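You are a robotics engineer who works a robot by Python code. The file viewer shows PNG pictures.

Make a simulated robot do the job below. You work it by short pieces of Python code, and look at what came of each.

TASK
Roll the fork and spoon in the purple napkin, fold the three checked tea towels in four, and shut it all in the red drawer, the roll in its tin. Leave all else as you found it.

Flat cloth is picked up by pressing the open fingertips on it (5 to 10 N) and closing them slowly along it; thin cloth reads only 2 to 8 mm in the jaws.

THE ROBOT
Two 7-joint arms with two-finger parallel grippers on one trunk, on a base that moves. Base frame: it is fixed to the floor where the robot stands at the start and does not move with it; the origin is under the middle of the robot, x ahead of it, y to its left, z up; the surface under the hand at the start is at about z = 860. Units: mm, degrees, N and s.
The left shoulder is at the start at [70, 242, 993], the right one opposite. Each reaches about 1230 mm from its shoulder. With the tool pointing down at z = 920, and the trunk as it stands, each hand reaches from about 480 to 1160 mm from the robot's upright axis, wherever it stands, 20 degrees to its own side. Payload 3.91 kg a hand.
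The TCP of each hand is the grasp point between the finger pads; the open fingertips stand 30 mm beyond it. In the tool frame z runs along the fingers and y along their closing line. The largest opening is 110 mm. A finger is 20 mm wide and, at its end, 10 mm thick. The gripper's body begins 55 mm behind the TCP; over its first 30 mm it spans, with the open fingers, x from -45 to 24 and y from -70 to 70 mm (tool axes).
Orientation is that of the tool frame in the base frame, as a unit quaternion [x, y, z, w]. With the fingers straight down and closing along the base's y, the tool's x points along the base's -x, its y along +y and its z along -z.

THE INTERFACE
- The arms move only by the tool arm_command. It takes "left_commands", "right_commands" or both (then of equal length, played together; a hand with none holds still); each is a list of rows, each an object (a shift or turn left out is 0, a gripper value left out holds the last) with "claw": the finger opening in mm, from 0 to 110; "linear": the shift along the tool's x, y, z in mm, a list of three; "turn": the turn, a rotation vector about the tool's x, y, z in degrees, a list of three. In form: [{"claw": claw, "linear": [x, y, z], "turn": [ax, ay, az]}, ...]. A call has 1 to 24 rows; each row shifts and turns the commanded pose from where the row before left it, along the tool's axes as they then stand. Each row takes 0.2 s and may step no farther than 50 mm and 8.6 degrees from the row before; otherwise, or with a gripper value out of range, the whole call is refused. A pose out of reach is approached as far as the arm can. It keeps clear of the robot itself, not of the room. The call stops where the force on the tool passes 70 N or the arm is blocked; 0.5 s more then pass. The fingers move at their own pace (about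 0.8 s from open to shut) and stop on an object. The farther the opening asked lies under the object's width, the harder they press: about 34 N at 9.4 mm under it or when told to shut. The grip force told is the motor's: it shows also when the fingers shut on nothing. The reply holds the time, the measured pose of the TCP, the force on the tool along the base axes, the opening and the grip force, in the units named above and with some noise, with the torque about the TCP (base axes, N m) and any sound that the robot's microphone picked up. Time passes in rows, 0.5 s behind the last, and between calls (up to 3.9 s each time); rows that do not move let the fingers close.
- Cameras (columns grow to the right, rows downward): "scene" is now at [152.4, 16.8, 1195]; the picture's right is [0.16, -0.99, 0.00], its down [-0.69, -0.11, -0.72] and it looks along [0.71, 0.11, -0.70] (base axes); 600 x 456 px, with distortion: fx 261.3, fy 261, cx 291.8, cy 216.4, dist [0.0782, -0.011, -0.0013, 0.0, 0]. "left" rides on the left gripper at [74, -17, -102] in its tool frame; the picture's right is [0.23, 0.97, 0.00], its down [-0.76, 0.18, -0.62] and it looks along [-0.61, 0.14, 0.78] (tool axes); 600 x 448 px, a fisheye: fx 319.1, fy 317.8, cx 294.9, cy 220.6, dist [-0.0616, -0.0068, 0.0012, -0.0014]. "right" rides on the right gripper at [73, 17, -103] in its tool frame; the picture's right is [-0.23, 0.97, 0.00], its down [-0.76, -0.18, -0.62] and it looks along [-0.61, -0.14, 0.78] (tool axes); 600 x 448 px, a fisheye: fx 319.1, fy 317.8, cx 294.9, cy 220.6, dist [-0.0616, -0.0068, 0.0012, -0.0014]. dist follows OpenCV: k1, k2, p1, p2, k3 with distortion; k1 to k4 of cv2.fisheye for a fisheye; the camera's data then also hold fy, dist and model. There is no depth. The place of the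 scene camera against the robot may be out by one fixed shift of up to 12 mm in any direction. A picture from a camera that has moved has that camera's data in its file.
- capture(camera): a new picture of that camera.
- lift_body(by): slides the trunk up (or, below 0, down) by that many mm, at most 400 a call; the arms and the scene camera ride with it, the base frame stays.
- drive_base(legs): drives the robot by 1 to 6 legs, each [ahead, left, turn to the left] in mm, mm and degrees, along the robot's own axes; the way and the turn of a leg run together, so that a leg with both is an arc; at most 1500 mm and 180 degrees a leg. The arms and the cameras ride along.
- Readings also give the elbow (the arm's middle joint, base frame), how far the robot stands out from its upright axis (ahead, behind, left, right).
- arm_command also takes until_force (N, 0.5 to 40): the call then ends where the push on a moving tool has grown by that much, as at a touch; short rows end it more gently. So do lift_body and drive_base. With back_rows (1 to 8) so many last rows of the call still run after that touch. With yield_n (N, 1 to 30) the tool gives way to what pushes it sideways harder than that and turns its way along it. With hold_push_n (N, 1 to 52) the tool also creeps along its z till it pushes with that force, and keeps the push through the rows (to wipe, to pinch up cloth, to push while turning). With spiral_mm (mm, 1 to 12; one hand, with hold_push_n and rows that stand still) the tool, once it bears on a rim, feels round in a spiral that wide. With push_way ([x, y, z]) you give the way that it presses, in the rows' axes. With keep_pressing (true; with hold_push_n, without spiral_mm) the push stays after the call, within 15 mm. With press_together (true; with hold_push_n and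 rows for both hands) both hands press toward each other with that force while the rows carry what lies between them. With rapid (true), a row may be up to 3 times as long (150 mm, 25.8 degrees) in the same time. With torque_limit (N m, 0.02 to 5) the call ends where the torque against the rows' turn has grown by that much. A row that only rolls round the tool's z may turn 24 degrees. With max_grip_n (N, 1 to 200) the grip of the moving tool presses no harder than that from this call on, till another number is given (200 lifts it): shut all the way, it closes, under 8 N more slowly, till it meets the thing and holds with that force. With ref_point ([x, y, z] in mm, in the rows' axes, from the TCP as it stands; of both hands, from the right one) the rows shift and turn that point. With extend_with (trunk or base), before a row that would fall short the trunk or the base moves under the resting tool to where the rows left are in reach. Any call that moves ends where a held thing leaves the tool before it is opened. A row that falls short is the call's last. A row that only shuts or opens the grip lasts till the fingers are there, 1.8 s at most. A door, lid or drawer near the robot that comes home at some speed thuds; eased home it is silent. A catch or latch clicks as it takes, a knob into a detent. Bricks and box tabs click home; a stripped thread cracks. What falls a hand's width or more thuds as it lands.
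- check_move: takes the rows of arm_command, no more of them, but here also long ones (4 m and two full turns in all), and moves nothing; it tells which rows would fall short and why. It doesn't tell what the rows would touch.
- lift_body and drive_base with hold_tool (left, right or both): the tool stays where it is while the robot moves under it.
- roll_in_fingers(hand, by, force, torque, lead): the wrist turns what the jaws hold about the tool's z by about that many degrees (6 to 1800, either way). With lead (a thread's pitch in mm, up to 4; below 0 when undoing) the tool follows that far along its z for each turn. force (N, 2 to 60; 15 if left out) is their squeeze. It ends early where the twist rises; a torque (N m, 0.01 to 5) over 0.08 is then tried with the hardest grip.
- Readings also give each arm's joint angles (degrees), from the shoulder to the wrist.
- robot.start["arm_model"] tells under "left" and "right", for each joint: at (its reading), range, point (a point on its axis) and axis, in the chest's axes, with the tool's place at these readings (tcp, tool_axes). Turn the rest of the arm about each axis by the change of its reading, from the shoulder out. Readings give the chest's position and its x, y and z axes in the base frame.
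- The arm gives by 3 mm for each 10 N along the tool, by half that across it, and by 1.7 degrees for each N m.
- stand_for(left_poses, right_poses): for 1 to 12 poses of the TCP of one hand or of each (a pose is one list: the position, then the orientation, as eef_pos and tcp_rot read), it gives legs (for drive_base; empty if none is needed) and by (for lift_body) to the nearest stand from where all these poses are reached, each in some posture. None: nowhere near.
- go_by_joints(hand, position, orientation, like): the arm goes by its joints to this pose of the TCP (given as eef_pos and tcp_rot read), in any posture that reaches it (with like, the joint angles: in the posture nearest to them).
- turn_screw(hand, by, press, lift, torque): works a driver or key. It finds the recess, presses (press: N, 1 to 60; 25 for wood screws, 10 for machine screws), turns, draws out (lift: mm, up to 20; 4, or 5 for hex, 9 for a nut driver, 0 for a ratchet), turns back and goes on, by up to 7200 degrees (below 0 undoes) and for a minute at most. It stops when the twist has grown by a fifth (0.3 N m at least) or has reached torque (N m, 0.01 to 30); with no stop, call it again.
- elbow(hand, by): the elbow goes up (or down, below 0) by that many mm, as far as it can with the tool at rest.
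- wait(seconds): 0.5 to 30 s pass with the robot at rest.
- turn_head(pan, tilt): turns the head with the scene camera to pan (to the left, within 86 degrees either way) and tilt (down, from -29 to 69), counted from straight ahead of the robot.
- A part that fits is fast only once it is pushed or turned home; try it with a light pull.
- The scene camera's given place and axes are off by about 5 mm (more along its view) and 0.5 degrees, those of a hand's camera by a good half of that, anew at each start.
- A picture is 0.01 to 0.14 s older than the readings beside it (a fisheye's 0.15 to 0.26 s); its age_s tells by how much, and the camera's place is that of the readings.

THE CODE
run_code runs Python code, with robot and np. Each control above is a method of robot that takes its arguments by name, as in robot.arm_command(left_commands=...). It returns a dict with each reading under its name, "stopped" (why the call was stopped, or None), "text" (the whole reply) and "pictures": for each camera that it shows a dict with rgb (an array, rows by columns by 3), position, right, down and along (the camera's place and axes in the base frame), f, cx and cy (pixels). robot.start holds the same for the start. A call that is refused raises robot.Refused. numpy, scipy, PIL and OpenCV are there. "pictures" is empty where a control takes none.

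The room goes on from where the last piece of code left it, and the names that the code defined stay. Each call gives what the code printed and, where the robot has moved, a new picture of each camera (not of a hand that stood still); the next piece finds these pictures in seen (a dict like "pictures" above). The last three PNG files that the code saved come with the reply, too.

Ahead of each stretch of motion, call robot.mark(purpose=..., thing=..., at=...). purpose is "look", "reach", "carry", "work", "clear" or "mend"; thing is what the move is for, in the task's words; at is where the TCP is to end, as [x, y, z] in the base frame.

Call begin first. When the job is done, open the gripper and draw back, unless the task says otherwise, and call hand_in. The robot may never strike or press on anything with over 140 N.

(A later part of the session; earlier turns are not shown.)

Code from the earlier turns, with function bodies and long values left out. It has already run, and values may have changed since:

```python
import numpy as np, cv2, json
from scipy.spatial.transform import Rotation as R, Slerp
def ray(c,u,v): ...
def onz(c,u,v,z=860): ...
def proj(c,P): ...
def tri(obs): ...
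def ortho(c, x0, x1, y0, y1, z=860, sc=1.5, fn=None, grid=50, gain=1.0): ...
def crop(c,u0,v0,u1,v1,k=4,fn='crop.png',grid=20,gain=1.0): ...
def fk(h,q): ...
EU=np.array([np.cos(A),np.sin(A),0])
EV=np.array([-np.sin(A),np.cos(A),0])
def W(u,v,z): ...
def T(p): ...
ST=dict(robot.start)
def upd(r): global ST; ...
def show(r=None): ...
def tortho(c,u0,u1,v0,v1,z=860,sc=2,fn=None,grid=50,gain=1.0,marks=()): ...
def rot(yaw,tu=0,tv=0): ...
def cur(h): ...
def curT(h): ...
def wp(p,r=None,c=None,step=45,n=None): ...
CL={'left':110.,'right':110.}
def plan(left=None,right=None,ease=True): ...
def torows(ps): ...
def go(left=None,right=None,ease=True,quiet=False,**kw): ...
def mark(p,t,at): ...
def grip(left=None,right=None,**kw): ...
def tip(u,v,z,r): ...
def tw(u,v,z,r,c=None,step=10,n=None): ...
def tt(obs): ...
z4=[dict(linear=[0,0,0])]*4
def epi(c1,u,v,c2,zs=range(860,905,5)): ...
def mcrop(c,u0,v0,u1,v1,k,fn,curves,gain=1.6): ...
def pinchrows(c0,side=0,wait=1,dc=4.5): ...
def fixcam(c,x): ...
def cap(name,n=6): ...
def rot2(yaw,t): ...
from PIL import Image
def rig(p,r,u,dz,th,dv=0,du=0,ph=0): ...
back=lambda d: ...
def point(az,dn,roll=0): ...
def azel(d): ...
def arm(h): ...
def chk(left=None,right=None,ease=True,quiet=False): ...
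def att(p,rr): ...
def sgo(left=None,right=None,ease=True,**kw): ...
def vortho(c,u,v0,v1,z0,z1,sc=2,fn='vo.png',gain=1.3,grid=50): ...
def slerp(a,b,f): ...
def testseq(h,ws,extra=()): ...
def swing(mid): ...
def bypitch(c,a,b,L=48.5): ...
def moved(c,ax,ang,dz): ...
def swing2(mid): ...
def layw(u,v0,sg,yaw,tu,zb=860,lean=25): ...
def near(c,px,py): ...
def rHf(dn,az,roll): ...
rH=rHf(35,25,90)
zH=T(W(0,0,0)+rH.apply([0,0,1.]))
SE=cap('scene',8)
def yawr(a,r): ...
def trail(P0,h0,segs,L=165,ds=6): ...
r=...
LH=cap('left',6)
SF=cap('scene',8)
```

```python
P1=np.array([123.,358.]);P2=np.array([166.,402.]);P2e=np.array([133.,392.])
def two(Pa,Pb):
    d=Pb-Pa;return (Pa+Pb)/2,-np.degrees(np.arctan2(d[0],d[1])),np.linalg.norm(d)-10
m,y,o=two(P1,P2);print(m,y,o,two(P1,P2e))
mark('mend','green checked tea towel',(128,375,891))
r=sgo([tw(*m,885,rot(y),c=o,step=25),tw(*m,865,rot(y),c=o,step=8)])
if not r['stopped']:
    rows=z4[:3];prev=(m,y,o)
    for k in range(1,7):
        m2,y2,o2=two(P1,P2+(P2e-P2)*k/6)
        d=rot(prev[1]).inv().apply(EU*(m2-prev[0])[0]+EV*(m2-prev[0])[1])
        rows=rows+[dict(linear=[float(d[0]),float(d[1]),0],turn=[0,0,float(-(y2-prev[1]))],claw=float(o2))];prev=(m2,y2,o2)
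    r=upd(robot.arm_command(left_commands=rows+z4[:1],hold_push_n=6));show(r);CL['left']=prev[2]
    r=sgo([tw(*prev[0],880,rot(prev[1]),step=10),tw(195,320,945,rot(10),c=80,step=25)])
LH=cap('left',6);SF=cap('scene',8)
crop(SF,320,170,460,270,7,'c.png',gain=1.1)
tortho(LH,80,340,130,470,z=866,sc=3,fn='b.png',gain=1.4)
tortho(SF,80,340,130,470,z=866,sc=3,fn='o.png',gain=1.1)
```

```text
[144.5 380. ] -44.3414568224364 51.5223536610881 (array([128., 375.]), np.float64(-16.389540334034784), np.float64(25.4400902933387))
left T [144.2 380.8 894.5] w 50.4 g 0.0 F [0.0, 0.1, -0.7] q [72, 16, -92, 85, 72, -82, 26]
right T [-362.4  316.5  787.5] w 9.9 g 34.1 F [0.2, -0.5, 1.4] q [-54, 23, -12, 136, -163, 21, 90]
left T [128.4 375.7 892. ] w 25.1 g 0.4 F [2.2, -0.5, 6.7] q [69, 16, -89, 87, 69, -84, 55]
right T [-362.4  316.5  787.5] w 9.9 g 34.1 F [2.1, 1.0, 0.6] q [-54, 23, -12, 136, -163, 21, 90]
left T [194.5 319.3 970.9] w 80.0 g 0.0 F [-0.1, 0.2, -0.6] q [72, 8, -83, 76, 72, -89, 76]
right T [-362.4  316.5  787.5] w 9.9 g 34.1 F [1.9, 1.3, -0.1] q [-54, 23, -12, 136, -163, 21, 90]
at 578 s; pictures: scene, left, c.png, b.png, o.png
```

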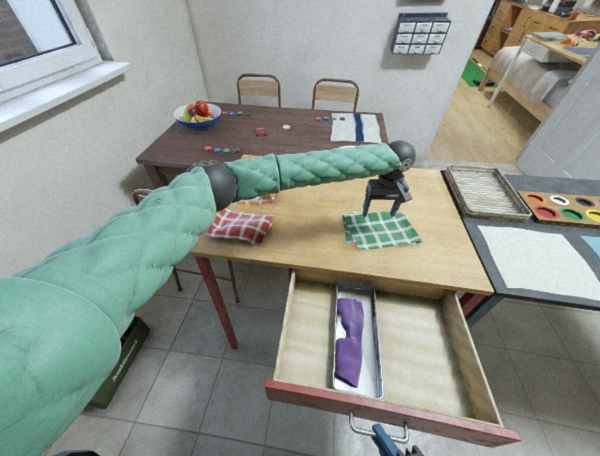

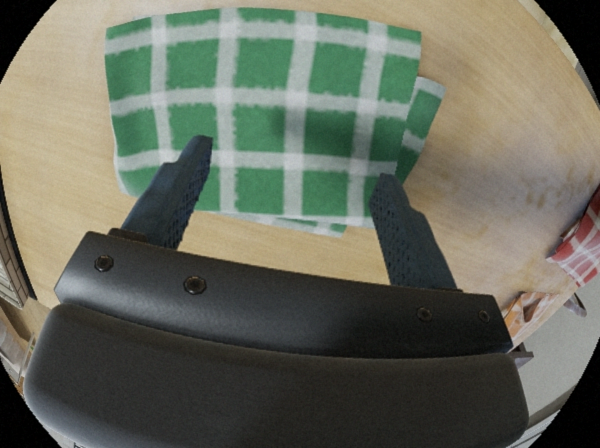

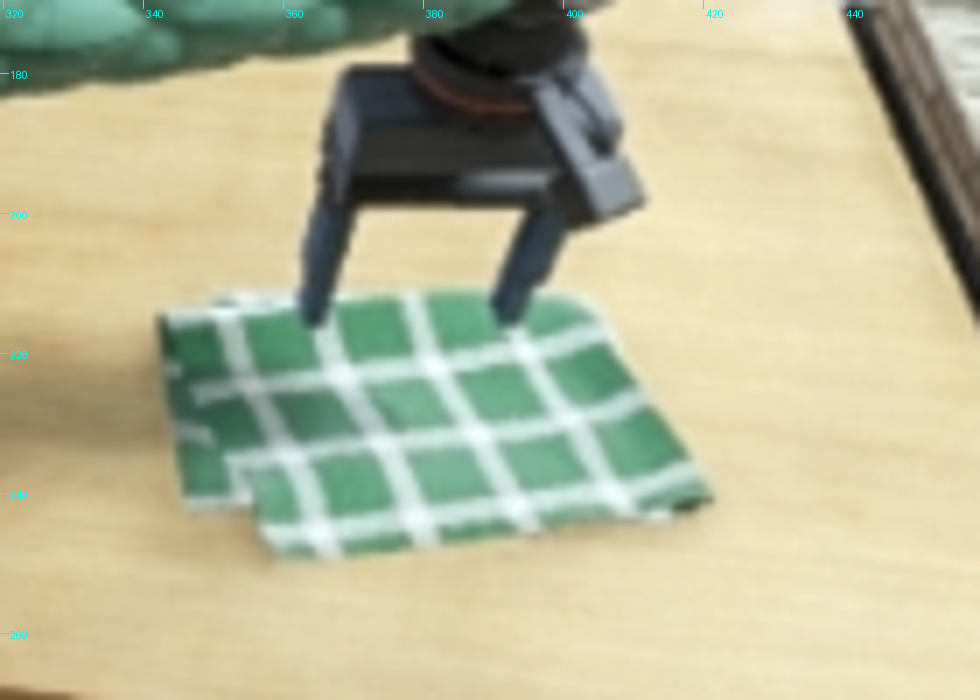

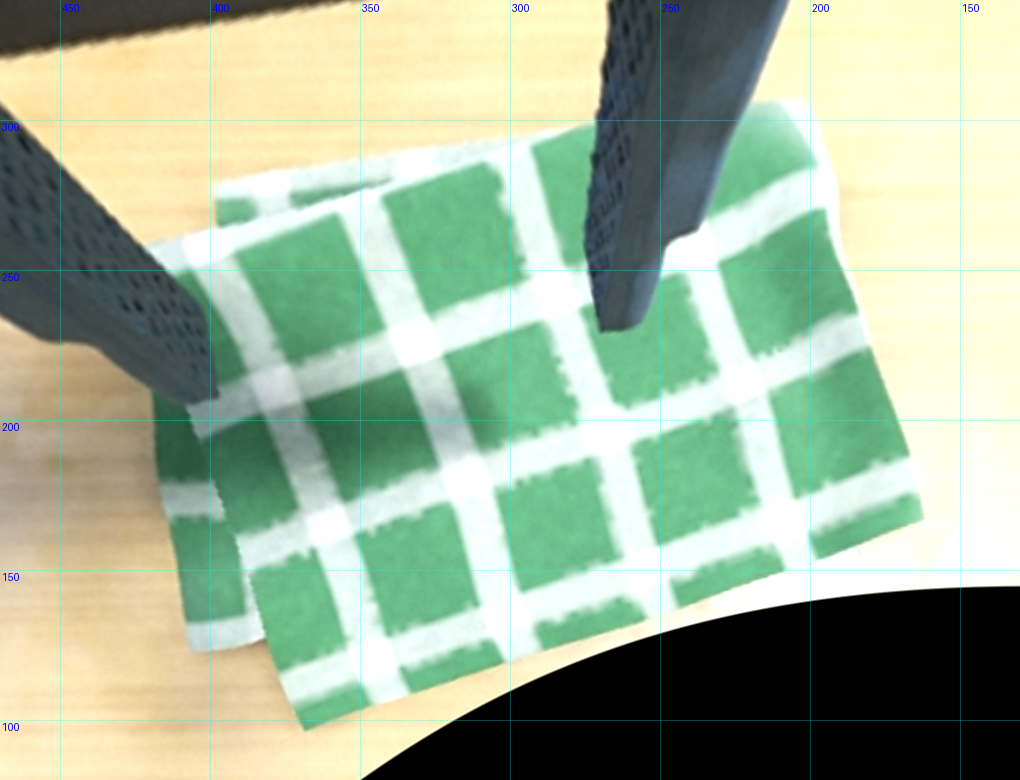

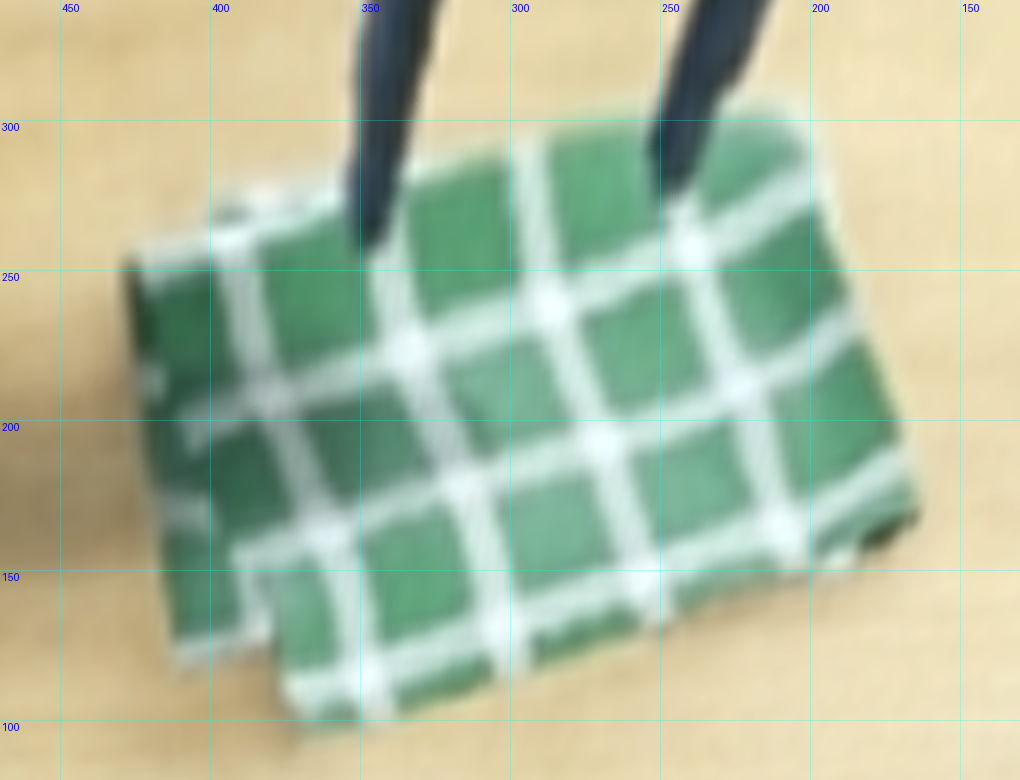

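```python
def sliderows(path,wait=3):
    """path: list of (u,v,yaw); rows in the tool frame for a vertical tool"""
    rows=list(z4[:wait])
    for a,b in zip(path[:-1],path[1:]):
        d=rot(a[2]).inv().apply(EU*(b[0]-a[0])+EV*(b[1]-a[1]))
        rows.append(dict(linear=[float(d[0]),float(d[1]),0.],turn=[0,0,float(-(b[2]-a[2]))]))
    return rows
def sm(t): t=np.clip(t,0,1);return 0.5*t+0.5*t*t*(3-2*t)
ts=np.linspace(0,1,21)
path=[(201+(88-201)*sm(t)**1.5,314+(200-314)*sm(t/0.85),18-108*sm(t/0.9)) for t in ts]
print(np.abs(np.diff(path,axis=0)).max(0))
mark('carry','green checked tea towel',(88,200,894))
r=sgo([tw(201,314,885,rot(18),c=80,step=25),tw(201,314,868,rot(18),c=80,step=8)])
rows=sliderows(path)
print(robot.check_move(left_commands=rows)['text'][:100])
if not r['stopped']:
    r=upd(robot.arm_command(left_commands=rows,hold_push_n=5));show(r)
SF=cap('scene',8);crop(SF,340,190,480,330,7,'c.png',gain=1.1)
```

```text
[8.28313412 8.376552   7.48148148]
left T [201.  314.2 898.3] w 80.0 g 0.0 F [0.1, 0.2, -0.6] q [68, 7, -85, 70, 69, -85, 81]
right T [-362.4  316.5  787.5] w 9.9 g 34.0 F [0.9, 0.0, 0.8] q [-54, 23, -12, 136, -163, 21, 90]
every row is in reach
left T [ 89.3 199.9 893.8] w 80.0 g 0.3 F [2.4, 0.1, 5.5] q [70, 0, -93, 76, 71, -83, -12]
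right T [-362.4  316.5  787.5] w 9.9 g 34.6 F [1.2, 0.3, 0.7] q [-54, 23, -12, 136, -163, 21, 90]
at 585 s; pictures: scene, left, c.png
```

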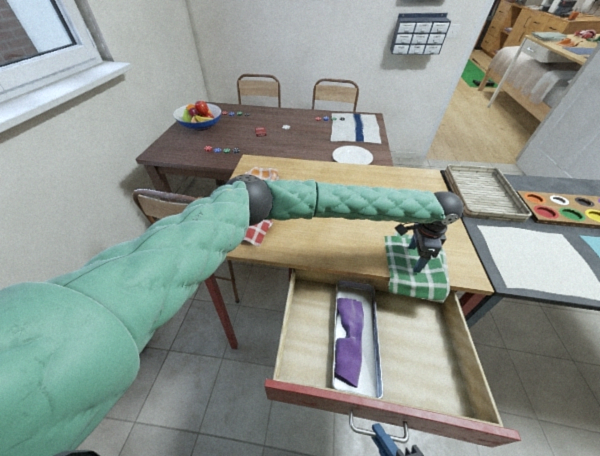

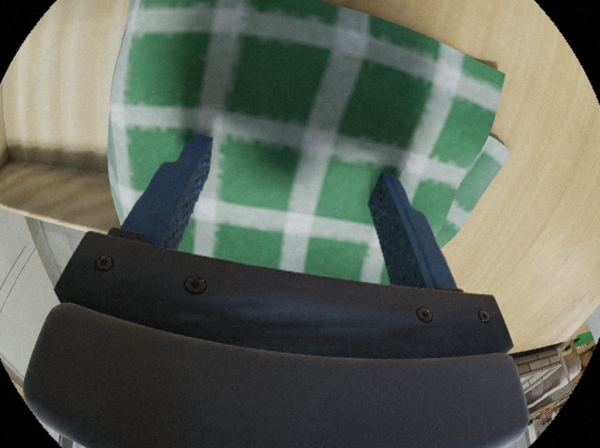

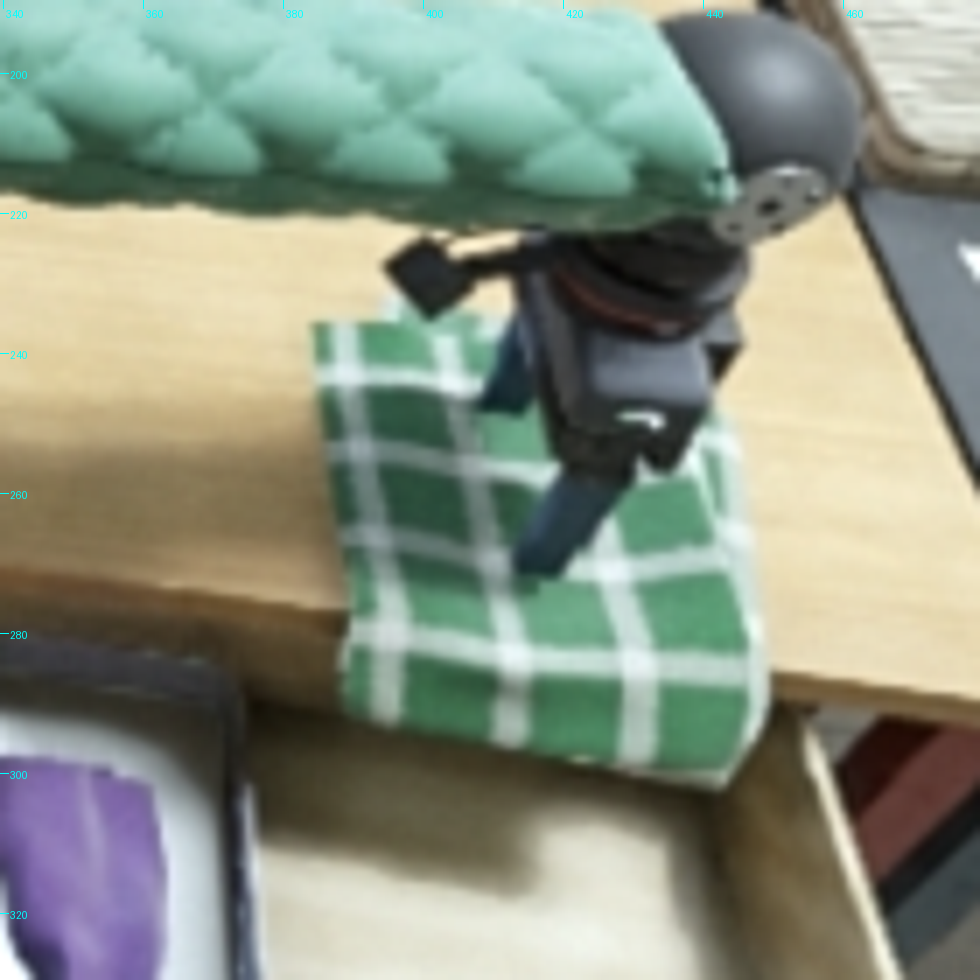

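```python
LH=cap('left',6)
print(tt([(SF,413,297),(LH,109,118)]),tt([(SF,412,283),(LH,128,118)]))
for az in (0,8,15,25):
  for roll in (90,-90):
    rA=rHf(20,az,roll);rB=rHf(72,az,roll)
    p=curT('right')
    ws=[wp(tuple(p-35*zH),rH,step=45),tw(-340,270,885,slerp(rH,rA,0.4),step=45),tw(-110,200,885,rA,step=45),tw(-10,200,862,rA,step=45),tw(-100,200,850,rHf(45,az,roll),step=45),tw(-185,200,757,rB,step=45),tw(-200,200,900,rB,step=45)]
    print(az,roll,testseq('right',ws))
```

```text
(array([-27.8, 203.8, 830.1]), array([5.4, 5.4])) (array([4.000e-01, 2.136e+02, 8.576e+02]), array([2.2, 2.2]))
0 90 right hand would fall short: row 2, 3, 4, 5, 6, 7, 8, 9, 10, 11, 12, 13 (row 2: joint 4 at its end (1 is at the shoulder); short by 48.0 mm and 5.0 de
0 -90 right hand would fall short: row 9, 10, 11, 12, 13, 14, 15, 16, 17, 18, 19 (row 9: the arm would meet the robot's body; short by 30.0 mm and 13.0 degr
8 90 right hand would fall short: row 2, 3, 13 (row 2: joint 4 at its end (1 is at the shoulder); short by 47.0 mm and 4.0 degrees; the last pose is in rea
8 -90 right hand would fall short: row 5, 9, 10, 11, 12, 13, 14, 15, 16, 17, 18, 19 (row 5: joint 4 at its end (1 is at the shoulder); short by 4.0 mm and 2
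15 90 right hand would fall short: row 2, 3, 13 (row 2: joint 4 at its end (1 is at the shoulder); short by 46.0 mm and 3.0 degrees; the last pose is in rea
15 -90 right hand would fall short: row 5, 6, 9, 10, 11, 12, 13, 14, 15, 16, 17, 18, 19 (row 5: joint 4 at its end (1 is at the shoulder); short by 18.0 mm a
25 90 right hand would fall short: row 2, 3 (row 2: joint 4 at its end (1 is at the shoulder); short by 42.0 mm and 2.0 degrees; another posture of the arm 
25 -90 right hand would fall short: row 4, 5, 6, 9, 10, 11, 12, 13, 14, 15, 16, 17, 18, 19 (row 4: joint 4 at its end (1 is at the shoulder); short by 13.0 m
at 585 s; pictures: scene
```

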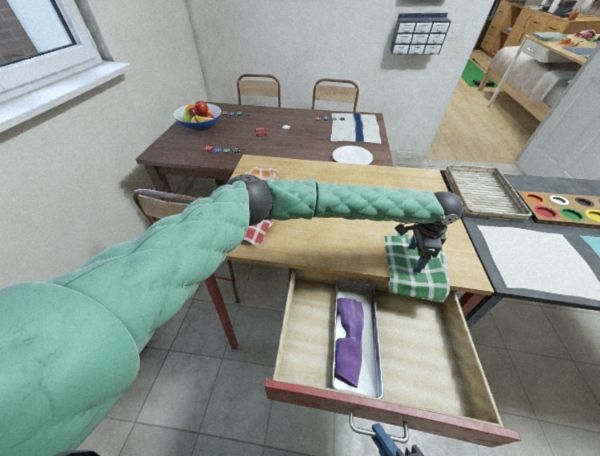

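```python
az=12
rA=rHf(10,az,90)
p=curT('right')
def inws(vv=203): return [tw(-7,vv,864,rA,step=45),tw(-60,vv,866,rHf(20,az,90),step=45),tw(-110,vv,850,rHf(36,az,90),step=45),tw(-152,vv,810,rHf(56,az,90),step=45),tw(-178,vv,758,rHf(76,az,90),step=45)]
app=[wp(tuple(p),rH,c=28,n=2),wp(tuple(p-32*zH),rH,c=34,step=20),tw(-365,250,850,rHf(14,25,90),c=36,step=35),tw(-300,215,905,rHf(11,18,90),c=50,step=35),tw(-150,200,902,rA,c=90,step=40),tw(-75,195,868,rA,c=96,step=30)]
print(testseq('right',app));print(testseq('right',app+inws()+[tw(-170,200,860,rHf(60,az,90),step=45)]))
# lowest points of the hand against the drawer's front and side
def handpts(o):
    P=[[x,y,z] for x in(-45,24) for y in(-70,0,70) for z in(-55,-85,-115)]+[[x,s*(o/2+d),z] for x in(-10,10) for s in(-1,1) for d,z in((0,30),(10,30),(20,0),(25,-50))]
    P+=[[74+a,17+b,-103+c_] for a in(-20,20) for b in(-20,20) for c_ in(-20,20)]+[[a,b,-190] for a,b in((50,0),(-50,0),(0,50),(0,-50))]
    return np.array(P,float)
boxes=dict(front=((-322,-289),(55,597),(720,837)),rwall=((-300,10),(74,92),(720,827)),lwall=((-300,10),(565,582),(720,827)),top=((2,620),(0,920),(836,860)),tin=((-285,27),(303,431),(730,777)),floor=((-300,30),(80,575),(700,738)))
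def clear(h,ws,o0):
    rows,ps=plan(ws if h=='left' else None,ws if h=='right' else None,False);best={};o=o0
    for (pp,rr,*_),row in zip(ps[h][1:],rows[h]):
        o=row.get('claw',o);Q=handpts(o)
        if h=='left': Q[:,1]*=-1
        Q=np.array([T(x) for x in np.array(pp)+rr.apply(Q)])
        for k,b in boxes.items():
            b=np.array(b);d=np.linalg.norm(np.maximum(0,np.maximum(b[:,0]-Q,Q-b[:,1])),axis=1).min()
            if d<best.get(k,(1e9,))[0]: best[k]=(round(d),T(pp).round().tolist())
    return best
print(clear('right',app,10));print(clear('right',app+[tw(-7,203,855,rA,c=96)]+[dict(w,c=3) for w in inws()],10))
```

```text
every row is in reach
every row is in reach
{'front': (1, [-362.0, 317.0, 788.0]), 'rwall': (20, [-104.0, 189.0, 873.0]), 'lwall': (229, [-362.0, 317.0, 788.0]), 'top': (85, [-104.0, 189.0, 873.0]), 'tin': (40, [-362.0, 317.0, 788.0]), 'floor': (48, [-362.0, 317.0, 788.0])}
{'front': (1, [-362.0, 317.0, 788.0]), 'rwall': (7, [-36.0, 197.0, 860.0]), 'lwall': (229, [-362.0, 317.0, 788.0]), 'top': (8, [-36.0, 197.0, 869.0]), 'tin': (40, [-362.0, 317.0, 788.0]), 'floor': (15, [-185.0, 197.0, 786.0])}
at 585 s; pictures: scene
```

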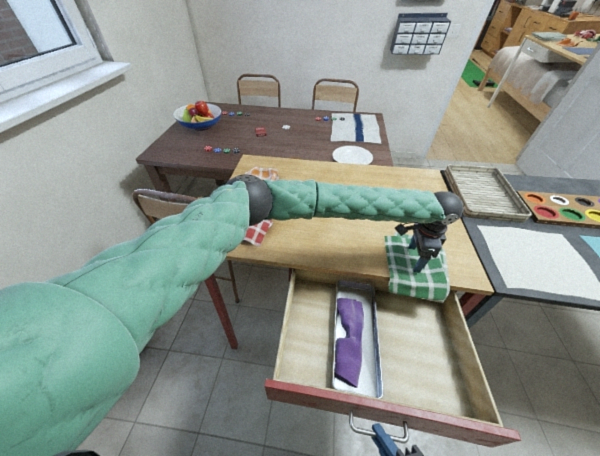

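```python
print([T(onz(SF,*px,834)).round().tolist() for px in((388,291),(443,301))])
az=8;rA=rHf(10,az,90)
def clear(h,ws,o0,skip=0):
    rows,ps=plan(ws if h=='left' else None,ws if h=='right' else None,False);best={};o=o0
    for i,((pp,rr,*_),row) in enumerate(zip(ps[h][1:],rows[h])):
        o=row.get('claw',o)
        if i<skip: continue
        Q=handpts(o)
        if h=='left': Q[:,1]*=-1
        Q=np.array([T(x) for x in np.array(pp)+rr.apply(Q)])
        for k,b in boxes.items():
            b=np.array(b);d=np.linalg.norm(np.maximum(0,np.maximum(b[:,0]-Q,Q-b[:,1])),axis=1).min()
            if d<best.get(k,(1e9,))[0]: best[k]=(round(d),T(pp).round().tolist())
    return best
app=[wp(tuple(p),rH,c=24,n=2),wp(tuple(p-32*zH),rH,c=26,step=20),tw(-368,250,850,rHf(14,25,90),c=30,step=35),tw(-305,215,910,rHf(11,18,90),c=50,step=35),tw(-150,203,905,rA,c=90,step=40),tw(-80,198,870,rA,c=96,step=30)]
full=app+[tw(-7,208,855,rA,c=96)]+[dict(w,c=3) for w in inws(208)]
print(testseq('right',full));print(clear('right',app,10,4));print(clear('right',full,10,22))
if 'every' in testseq('right',full):
    mark('reach','green checked tea towel',(-110,194,875))
    r=sgo(right=app)
    RH=cap('right',6);SF=cap('scene',6)
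    Image.fromarray(np.clip(RH['rgb']*1.3,0,255).astype(np.uint8)).resize((1200,896),Image.BICUBIC).save('h.png')
```

```text
[[-25.0, 280.0, 834.0], [-29.0, 130.0, 834.0]]
right hand would fall short: row 17 (row 17: joint 5 at its end (1 is at the shoulder); short by 32.0 mm and 14.0 degrees; another posture of the arm 
{'front': (14, [-156.0, 197.0, 898.0]), 'rwall': (24, [-109.0, 194.0, 875.0]), 'lwall': (268, [-389.0, 281.0, 822.0]), 'top': (90, [-109.0, 194.0, 875.0]), 'tin': (82, [-109.0, 194.0, 875.0]), 'floor': (70, [-109.0, 194.0, 875.0])}
{'front': (20, [-185.0, 204.0, 787.0]), 'rwall': (11, [-36.0, 204.0, 860.0]), 'lwall': (324, [-36.0, 204.0, 860.0]), 'top': (8, [-36.0, 204.0, 869.0]), 'tin': (67, [-36.0, 204.0, 860.0]), 'floor': (16, [-185.0, 204.0, 787.0])}
at 585 s; pictures: scene
```

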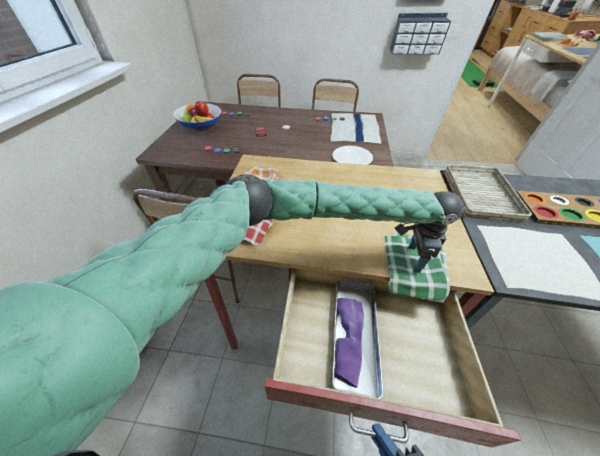

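```python
az=14;rA=rHf(10,az,90)
app=[wp(tuple(p),rH,c=24,n=2),wp(tuple(p-32*zH),rH,c=26,step=20),tw(-368,250,850,rHf(14,25,90),c=30,step=35),tw(-305,215,912,rHf(11,20,90),c=50,step=35),tw(-140,200,910,rA,c=90,step=40),tw(-78,195,872,rA,c=96,step=30)]
full=app+[tw(-7,208,857,rA,c=96)]+[dict(w,c=3) for w in inws(208)]
print(testseq('right',full));print(clear('right',app,10,4));print(clear('right',full,10,22))
if 'every' in testseq('right',full):
    mark('reach','green checked tea towel',(-107,188,877))
    r=sgo(right=app)
    RH=cap('right',6);SF=cap('scene',6)
    Image.fromarray(np.clip(RH['rgb']*1.3,0,255).astype(np.uint8)).resize((1200,896),Image.BICUBIC).save('h.png')
```

```text
every row is in reach
{'front': (18, [-234.0, 198.0, 916.0]), 'rwall': (24, [-107.0, 188.0, 877.0]), 'lwall': (268, [-389.0, 281.0, 822.0]), 'top': (87, [-107.0, 188.0, 877.0]), 'tin': (83, [-389.0, 281.0, 822.0]), 'floor': (72, [-107.0, 188.0, 877.0])}
{'front': (19, [-185.0, 201.0, 786.0]), 'rwall': (6, [-185.0, 201.0, 786.0]), 'lwall': (334, [-185.0, 201.0, 786.0]), 'top': (7, [-36.0, 201.0, 869.0]), 'tin': (77, [-36.0, 201.0, 862.0]), 'floor': (15, [-185.0, 201.0, 786.0])}
left T [ 88.7 200.  893.8] w 80.0 g 0.1 F [-0.1, 0.7, 5.9] q [70, 0, -93, 76, 71, -83, -12]
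right T [-106.7  188.1  877.3] w 96.7 g 0.0 F [0.0, 0.5, 0.4] q [-30, 13, 4, 129, -140, 21, 66]
at 591 s; pictures: scene, right, h.png
```

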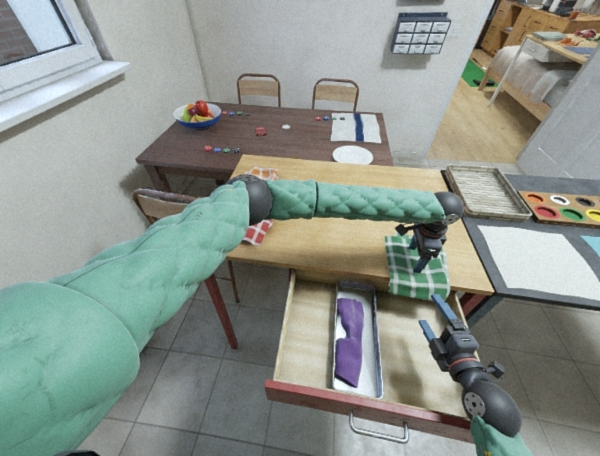

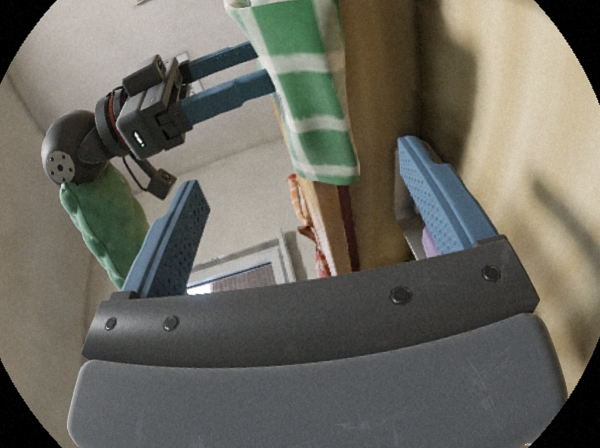

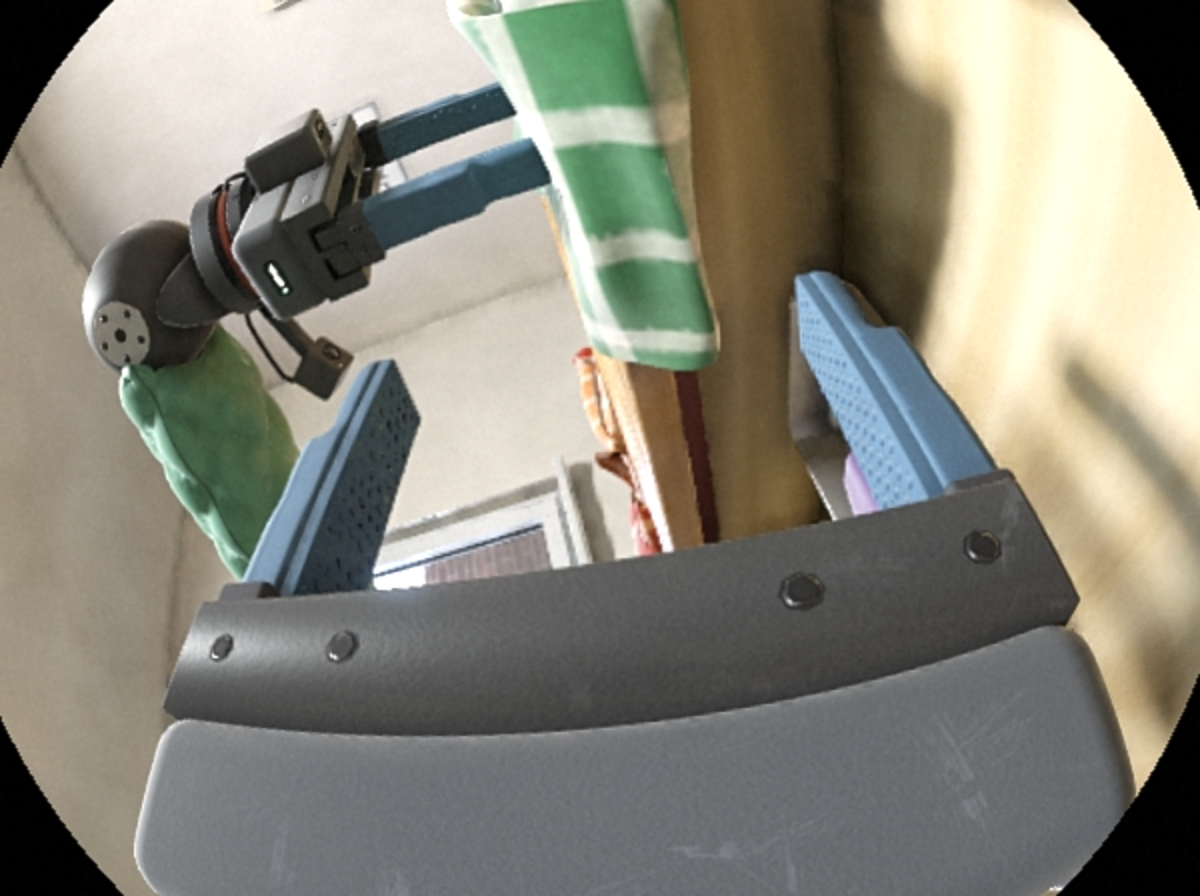

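```python
crop(SF,375,255,465,315,10,'c.png',gain=1.1)
for a,b in [((357,178),(388.5,291)),((345,124),(412.5,296)),((334,62),(430.5,298.5)),((272,66),(430.5,285)),((290,127),(412,283.5))]:
    print(tt([(RH,*a),(SF,*b)]))
for px in [(352,140),(345,70),(345,30)]:
    o=T(RH['position']);d=T(onz(RH,*px,800))-o
    print(px,[(o+d*(u-o[0])/d[0]).round().tolist() for u in(-30,-15)])
print('edge',[T(onz(SF,*px,860)).round().tolist() for px in((380,275),(455,285.5))])
```

```text
(array([-18.8, 276.8, 824.9]), array([0.4, 0.4]))
(array([-28.2, 213. , 831.8]), array([1.6, 1.6]))
(array([-28.6, 165.9, 833. ]), array([3., 3.]))
(array([ -2.4, 170.1, 864.2]), array([1.5, 1.5]))
(array([ -5.9, 219.5, 864.1]), array([0.1, 0.1]))
(352, 140) [[-30.0, 228.0, 828.0], [-15.0, 241.0, 824.0]]
(345, 70) [[-30.0, 175.0, 826.0], [-15.0, 182.0, 821.0]]
(345, 30) [[-30.0, 149.0, 821.0], [-15.0, 155.0, 816.0]]
edge [[10.0, 307.0, 860.0], [13.0, 99.0, 860.0]]
at 591 s; pictures: c.png
```

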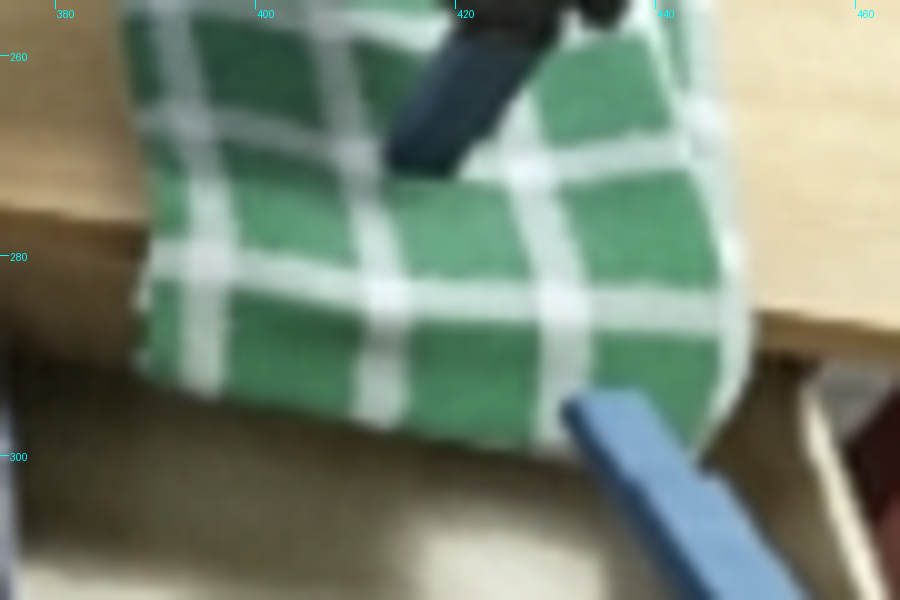

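```python
def scoop(v,dz=0):
    return [tw(-30,v-9,851+dz,rA,c=78,step=22),tw(8,v+1,847+dz,rA,c=78,step=14),tw(5,v,854.5,rA,c=62,n=2),tw(-2,v-1,862,rA,c=38,n=2),tw(-6,v-2,866,rA,c=14,n=2),tw(-6,v-2,865.5,rA,c=0,n=3)]
ws=scoop(213)
print(clear('right',ws,96))
mark('reach','green checked tea towel',(-35,204,871))
r=sgo(right=ws)
SF=cap('scene',6);crop(SF,360,220,490,340,7,'c.png',gain=1.1)
```

```text
{'front': (18, [-91.0, 191.0, 870.0]), 'rwall': (0, [-33.0, 203.0, 853.0]), 'lwall': (328, [-21.0, 207.0, 852.0]), 'top': (4, [-27.0, 205.0, 863.0]), 'tin': (68, [-21.0, 207.0, 852.0]), 'floor': (53, [-21.0, 207.0, 852.0])}
STOPPED: stopped in row 7 (right hand): the arm was blocked (forearm on something outside); the commanded pose is now the measured one
left T [ 89.7 200.3 894.1] w 80.0 g 0.2 F [0.3, 0.3, 2.1] q [70, 0, -93, 76, 71, -83, -12]
right T [-42.7 195.7 874.9] w 77.7 g 0.1 F [-0.1, 0.3, 0.3] q [-22, 10, 4, 124, -141, 24, 64]
at 593 s; hardest press of base, trunk or arm so far: 72 N; pictures: scene, right, c.png
```

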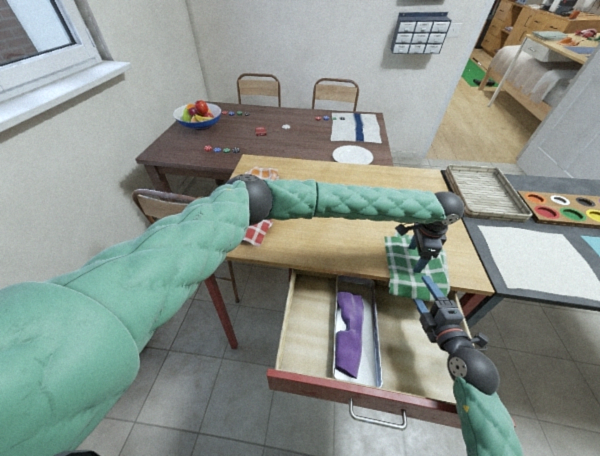

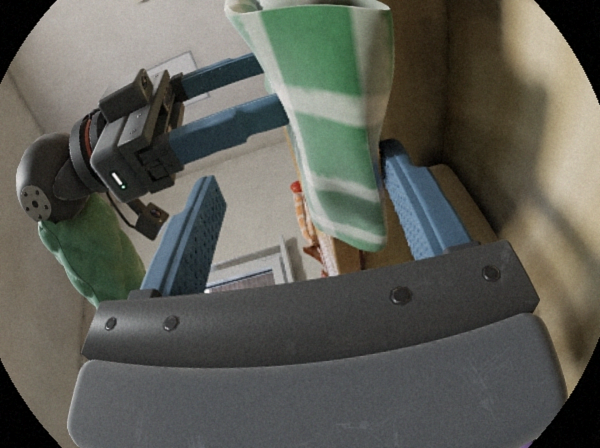

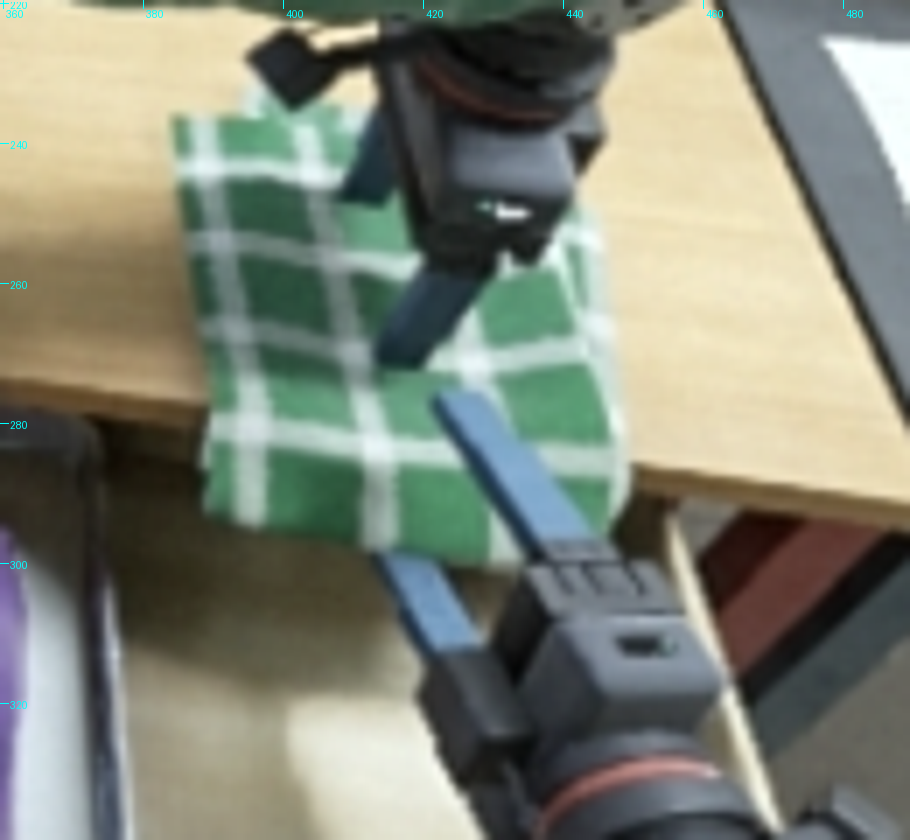

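```python
print(ST['text'])
rc=R.from_quat(ST['right_tcp_rot']);wr=T(np.array(ST['right_eef_pos'])-190*rc.apply([0,0,1.]));el=T(ST['right_elbow']);print('wrist',wr,'elbow',el)
for t in (0,0.1,0.2,0.3,0.5): print((wr+(el-wr)*t).round())
SF=cap('scene',8)
print('front top L',T(onz(SF,268,369,835)).round(),T(onz(SE,266,379.5,835)).round())
crop(SF,250,240,560,456,4,'c.png',gain=1.1)
```

```text
time: 593.2
left_eef_pos: [572.6, -33.5, 894.1]
left_tcp_rot: [0.62, 0.785, 0.002, -0.002]
left_force: [0.3, 0.3, 2.1]
left_wrist_torque: [-0.01, -0.07, 0.0]
left_width: 80.0
left_gripper_force: 0.2
left_joint angles: [70.5, -0.4, -92.7, 76.3, 71.0, -83.2, -11.5]
left_elbow: [324.0, 399.0, 1162.0]
right_eef_pos: [444.7, -68.2, 874.9]
right_tcp_rot: [0.642, -0.406, 0.332, -0.559]
right_force: [-0.1, 0.3, 0.3]
right_wrist_torque: [0.01, 0.02, -0.08]
right_width: 77.7
right_gripper_force: 0.1
right_joint angles: [-21.9, 10.5, 3.5, 124.3, -141.4, 23.5, 64.5]
right_elbow: [-206.0, -285.0, 837.0]
right joints allow a turn about the tool's z of: [40.0, -260.0]
the right forearm leant on something, up to 76 N
trunk travel left (down, up): [-788.0, 152.0]
robot x, y, heading: [-192.5, 67.6, 13.2]
stands out: [780.0, 270.0, 310.0, 410.0]
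chest position: [-184.1, 69.4, 1342.6]
chest axes: [[0.9734, 0.2291, -0.0063], [-0.2291, 0.9734, 0.0024], [0.0067, -0.0009, 1.0]]
head pan, tilt: [9.1, 43.7]
hardest press of base, trunk or arm so far: 72 N
stops so far: 1
stopped in row 7 (right hand): the arm was blocked (forearm on something outside); the commanded pose is now the measured one
wrist [-225.05114276  151.00246768  904.22470079] elbow [-725.74828274  133.24575077  837.        ]
[-225.  151.  904.]
[-275.  149.  898.]
[-325.  147.  891.]
[-375.  146.  884.]
[-475.  142.  871.]
front top L [-287.  587.  835.] [-309.  589.  835.]
at 593 s; hardest press of base, trunk or arm so far: 72 N; pictures: c.png
```

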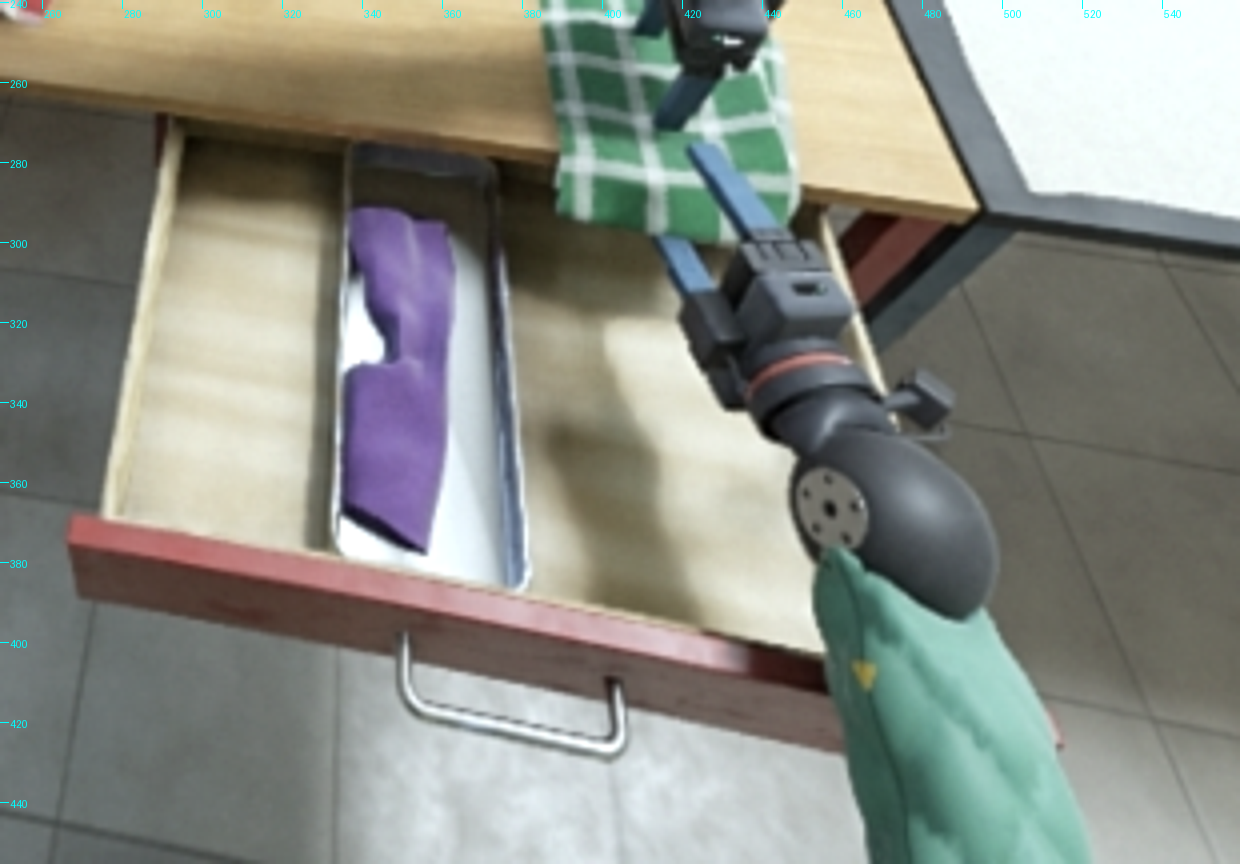

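```python
def lowtip(u,v,z,r,o,c=None,step=15,n=None):
    """waypoint that puts the lower finger's inner tip at (u,v,z) at opening o"""
    y=T(W(0,0,0)+r.apply([0,1.,0]))-T(W(0,0,0));y=y*np.sign(y[2])
    return tw(*(np.array([u,v,z])+y*o/2),r,c=o if c is None else c,step=step,n=n)
def armgap():
    rc=R.from_quat(ST['right_tcp_rot']);wr=T(np.array(ST['right_eef_pos'])-190*rc.apply([0,0,1.]));el=T(ST['right_elbow'])
    Q=wr+(el-wr)*np.linspace(0,1,40)[:,None]
    return 'wrist',wr.round(),'elbow',el.round(),{k:round(np.linalg.norm(np.maximum(0,np.maximum(np.array(b)[:,0]-Q,Q-np.array(b)[:,1])),axis=1).min()) for k,b in boxes.items() if k in('front','rwall','top')}
boxes['front']=((-300,-267),(55,597),(720,837))
print(armgap())
tp=T(np.array(ST['right_eef_pos'])+rc.apply([0,39,30.]));tp2=T(np.array(ST['right_eef_pos'])+rc.apply([0,-39,30.]));print(tp,tp2)
lt=tp if tp[2]<tp2[2] else tp2
rA=rHf(22,az,90)
mark('mend','green checked tea towel',(-35,198,880))
r=sgo(right=[lowtip(*lt,rA,78,n=4)]);print(armgap())
r=upd(robot.elbow(hand='right',by=280));show(r);print(armgap())
```

```text
('wrist', array([-225.,  151.,  904.]), 'elbow', array([-726.,  133.,  837.]), {'front': 57, 'rwall': 87, 'top': 231})
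[-20.05059349 202.41750277 831.75216139] [ -7.8436229  203.16639229 908.78740679]
left T [ 89.7 200.2 894. ] w 80.0 g 0.0 F [0.3, 0.6, 3.0] q [70, 0, -93, 76, 71, -83, -12]
right T [-32.6 195.  879.3] w 77.9 g 0.0 F [0.2, 0.4, 0.4] q [-18, 6, 7, 127, -149, 44, 72]
('wrist', array([-203.,  149.,  949.]), 'elbow', array([-692.,  178.,  820.]), {'front': 84, 'rwall': 113, 'top': 224})
left T [ 89.7 200.1 894. ] w 80.0 g 0.1 F [0.2, 0.7, 2.7] q [71, 0, -93, 76, 71, -83, -11]
right T [-32.6 194.8 878.9] w 77.9 g 0.0 F [0.0, 0.3, 0.2] q [-18, 25, -4, 127, -163, 35, 102]
('wrist', array([-204.,  149.,  948.]), 'elbow', array([-681.,    8.,  865.]), {'front': 93, 'rwall': 105, 'top': 224})
at 597 s; hardest press of base, trunk or arm so far: 72 N; pictures: scene, right
```

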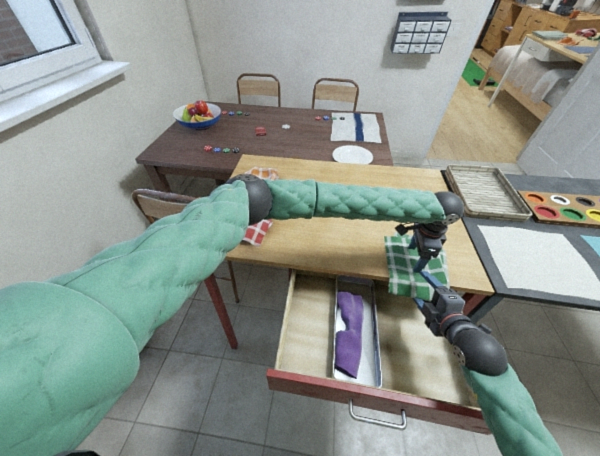

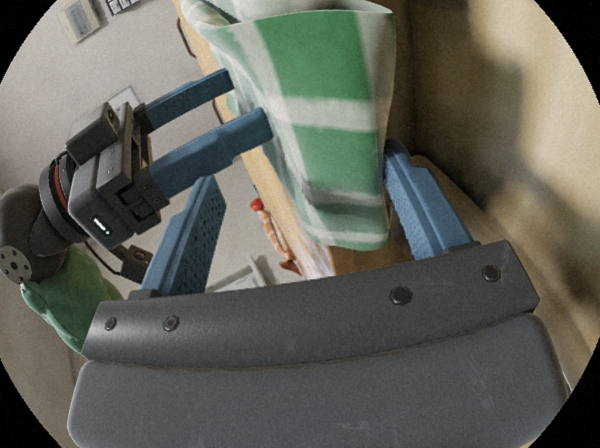

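```python
rA=rHf(25,az,90);rL=rot(-90)
wsR=[lowtip(-19,204,822,rA,76,n=2),lowtip(-14,206,816,rA,72,n=2),lowtip(-4,209,816,rA,72,n=2),lowtip(-2,210,826,rA,60,n=2),lowtip(-6,209,843,rA,40,n=2),lowtip(-8,208,858,rA,14,n=2),lowtip(-6,208,865,rA,0,n=3)]
wsL=[tw(90,200,885,rL,n=2),tw(100,205,930,rL,n=2),tw(115,225,960,rL,n=2),tw(130,260,970,rL,n=2),tw(145,300,970,rL,n=2),tw(160,340,970,rL,n=2),tw(170,380,970,rL,n=3)]
print(clear('right',wsR,78))
mark('reach','green checked tea towel',(-32,201,877))
r=sgo(wsL,wsR);print(armgap())
SF=cap('scene',6);crop(SF,360,220,490,340,7,'c.png',gain=1.1)
```

```text
{'front': (78, [-25.0, 199.0, 861.0]), 'rwall': (25, [-15.0, 202.0, 861.0]), 'lwall': (332, [-16.0, 203.0, 865.0]), 'top': (5, [-20.0, 202.0, 869.0]), 'tin': (85, [-15.0, 202.0, 861.0]), 'floor': (68, [-15.0, 202.0, 861.0])}
left T [170.1 380.8 997.6] w 80.0 g 0.1 F [0.2, 0.0, -0.8] q [76, 16, -87, 86, 76, -88, -20]
right T [-31.5 200.9 878.1] w 4.9 g 33.4 F [0.4, 0.3, 4.6] q [-18, 17, 0, 127, -157, 41, 90]
('wrist', array([-199.,  155.,  954.]), 'elbow', array([-686.,   76.,  840.]), {'front': 91, 'rwall': 110, 'top': 222})
at 604 s; hardest press of base, trunk or arm so far: 72 N; pictures: scene, right, left, c.png
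```

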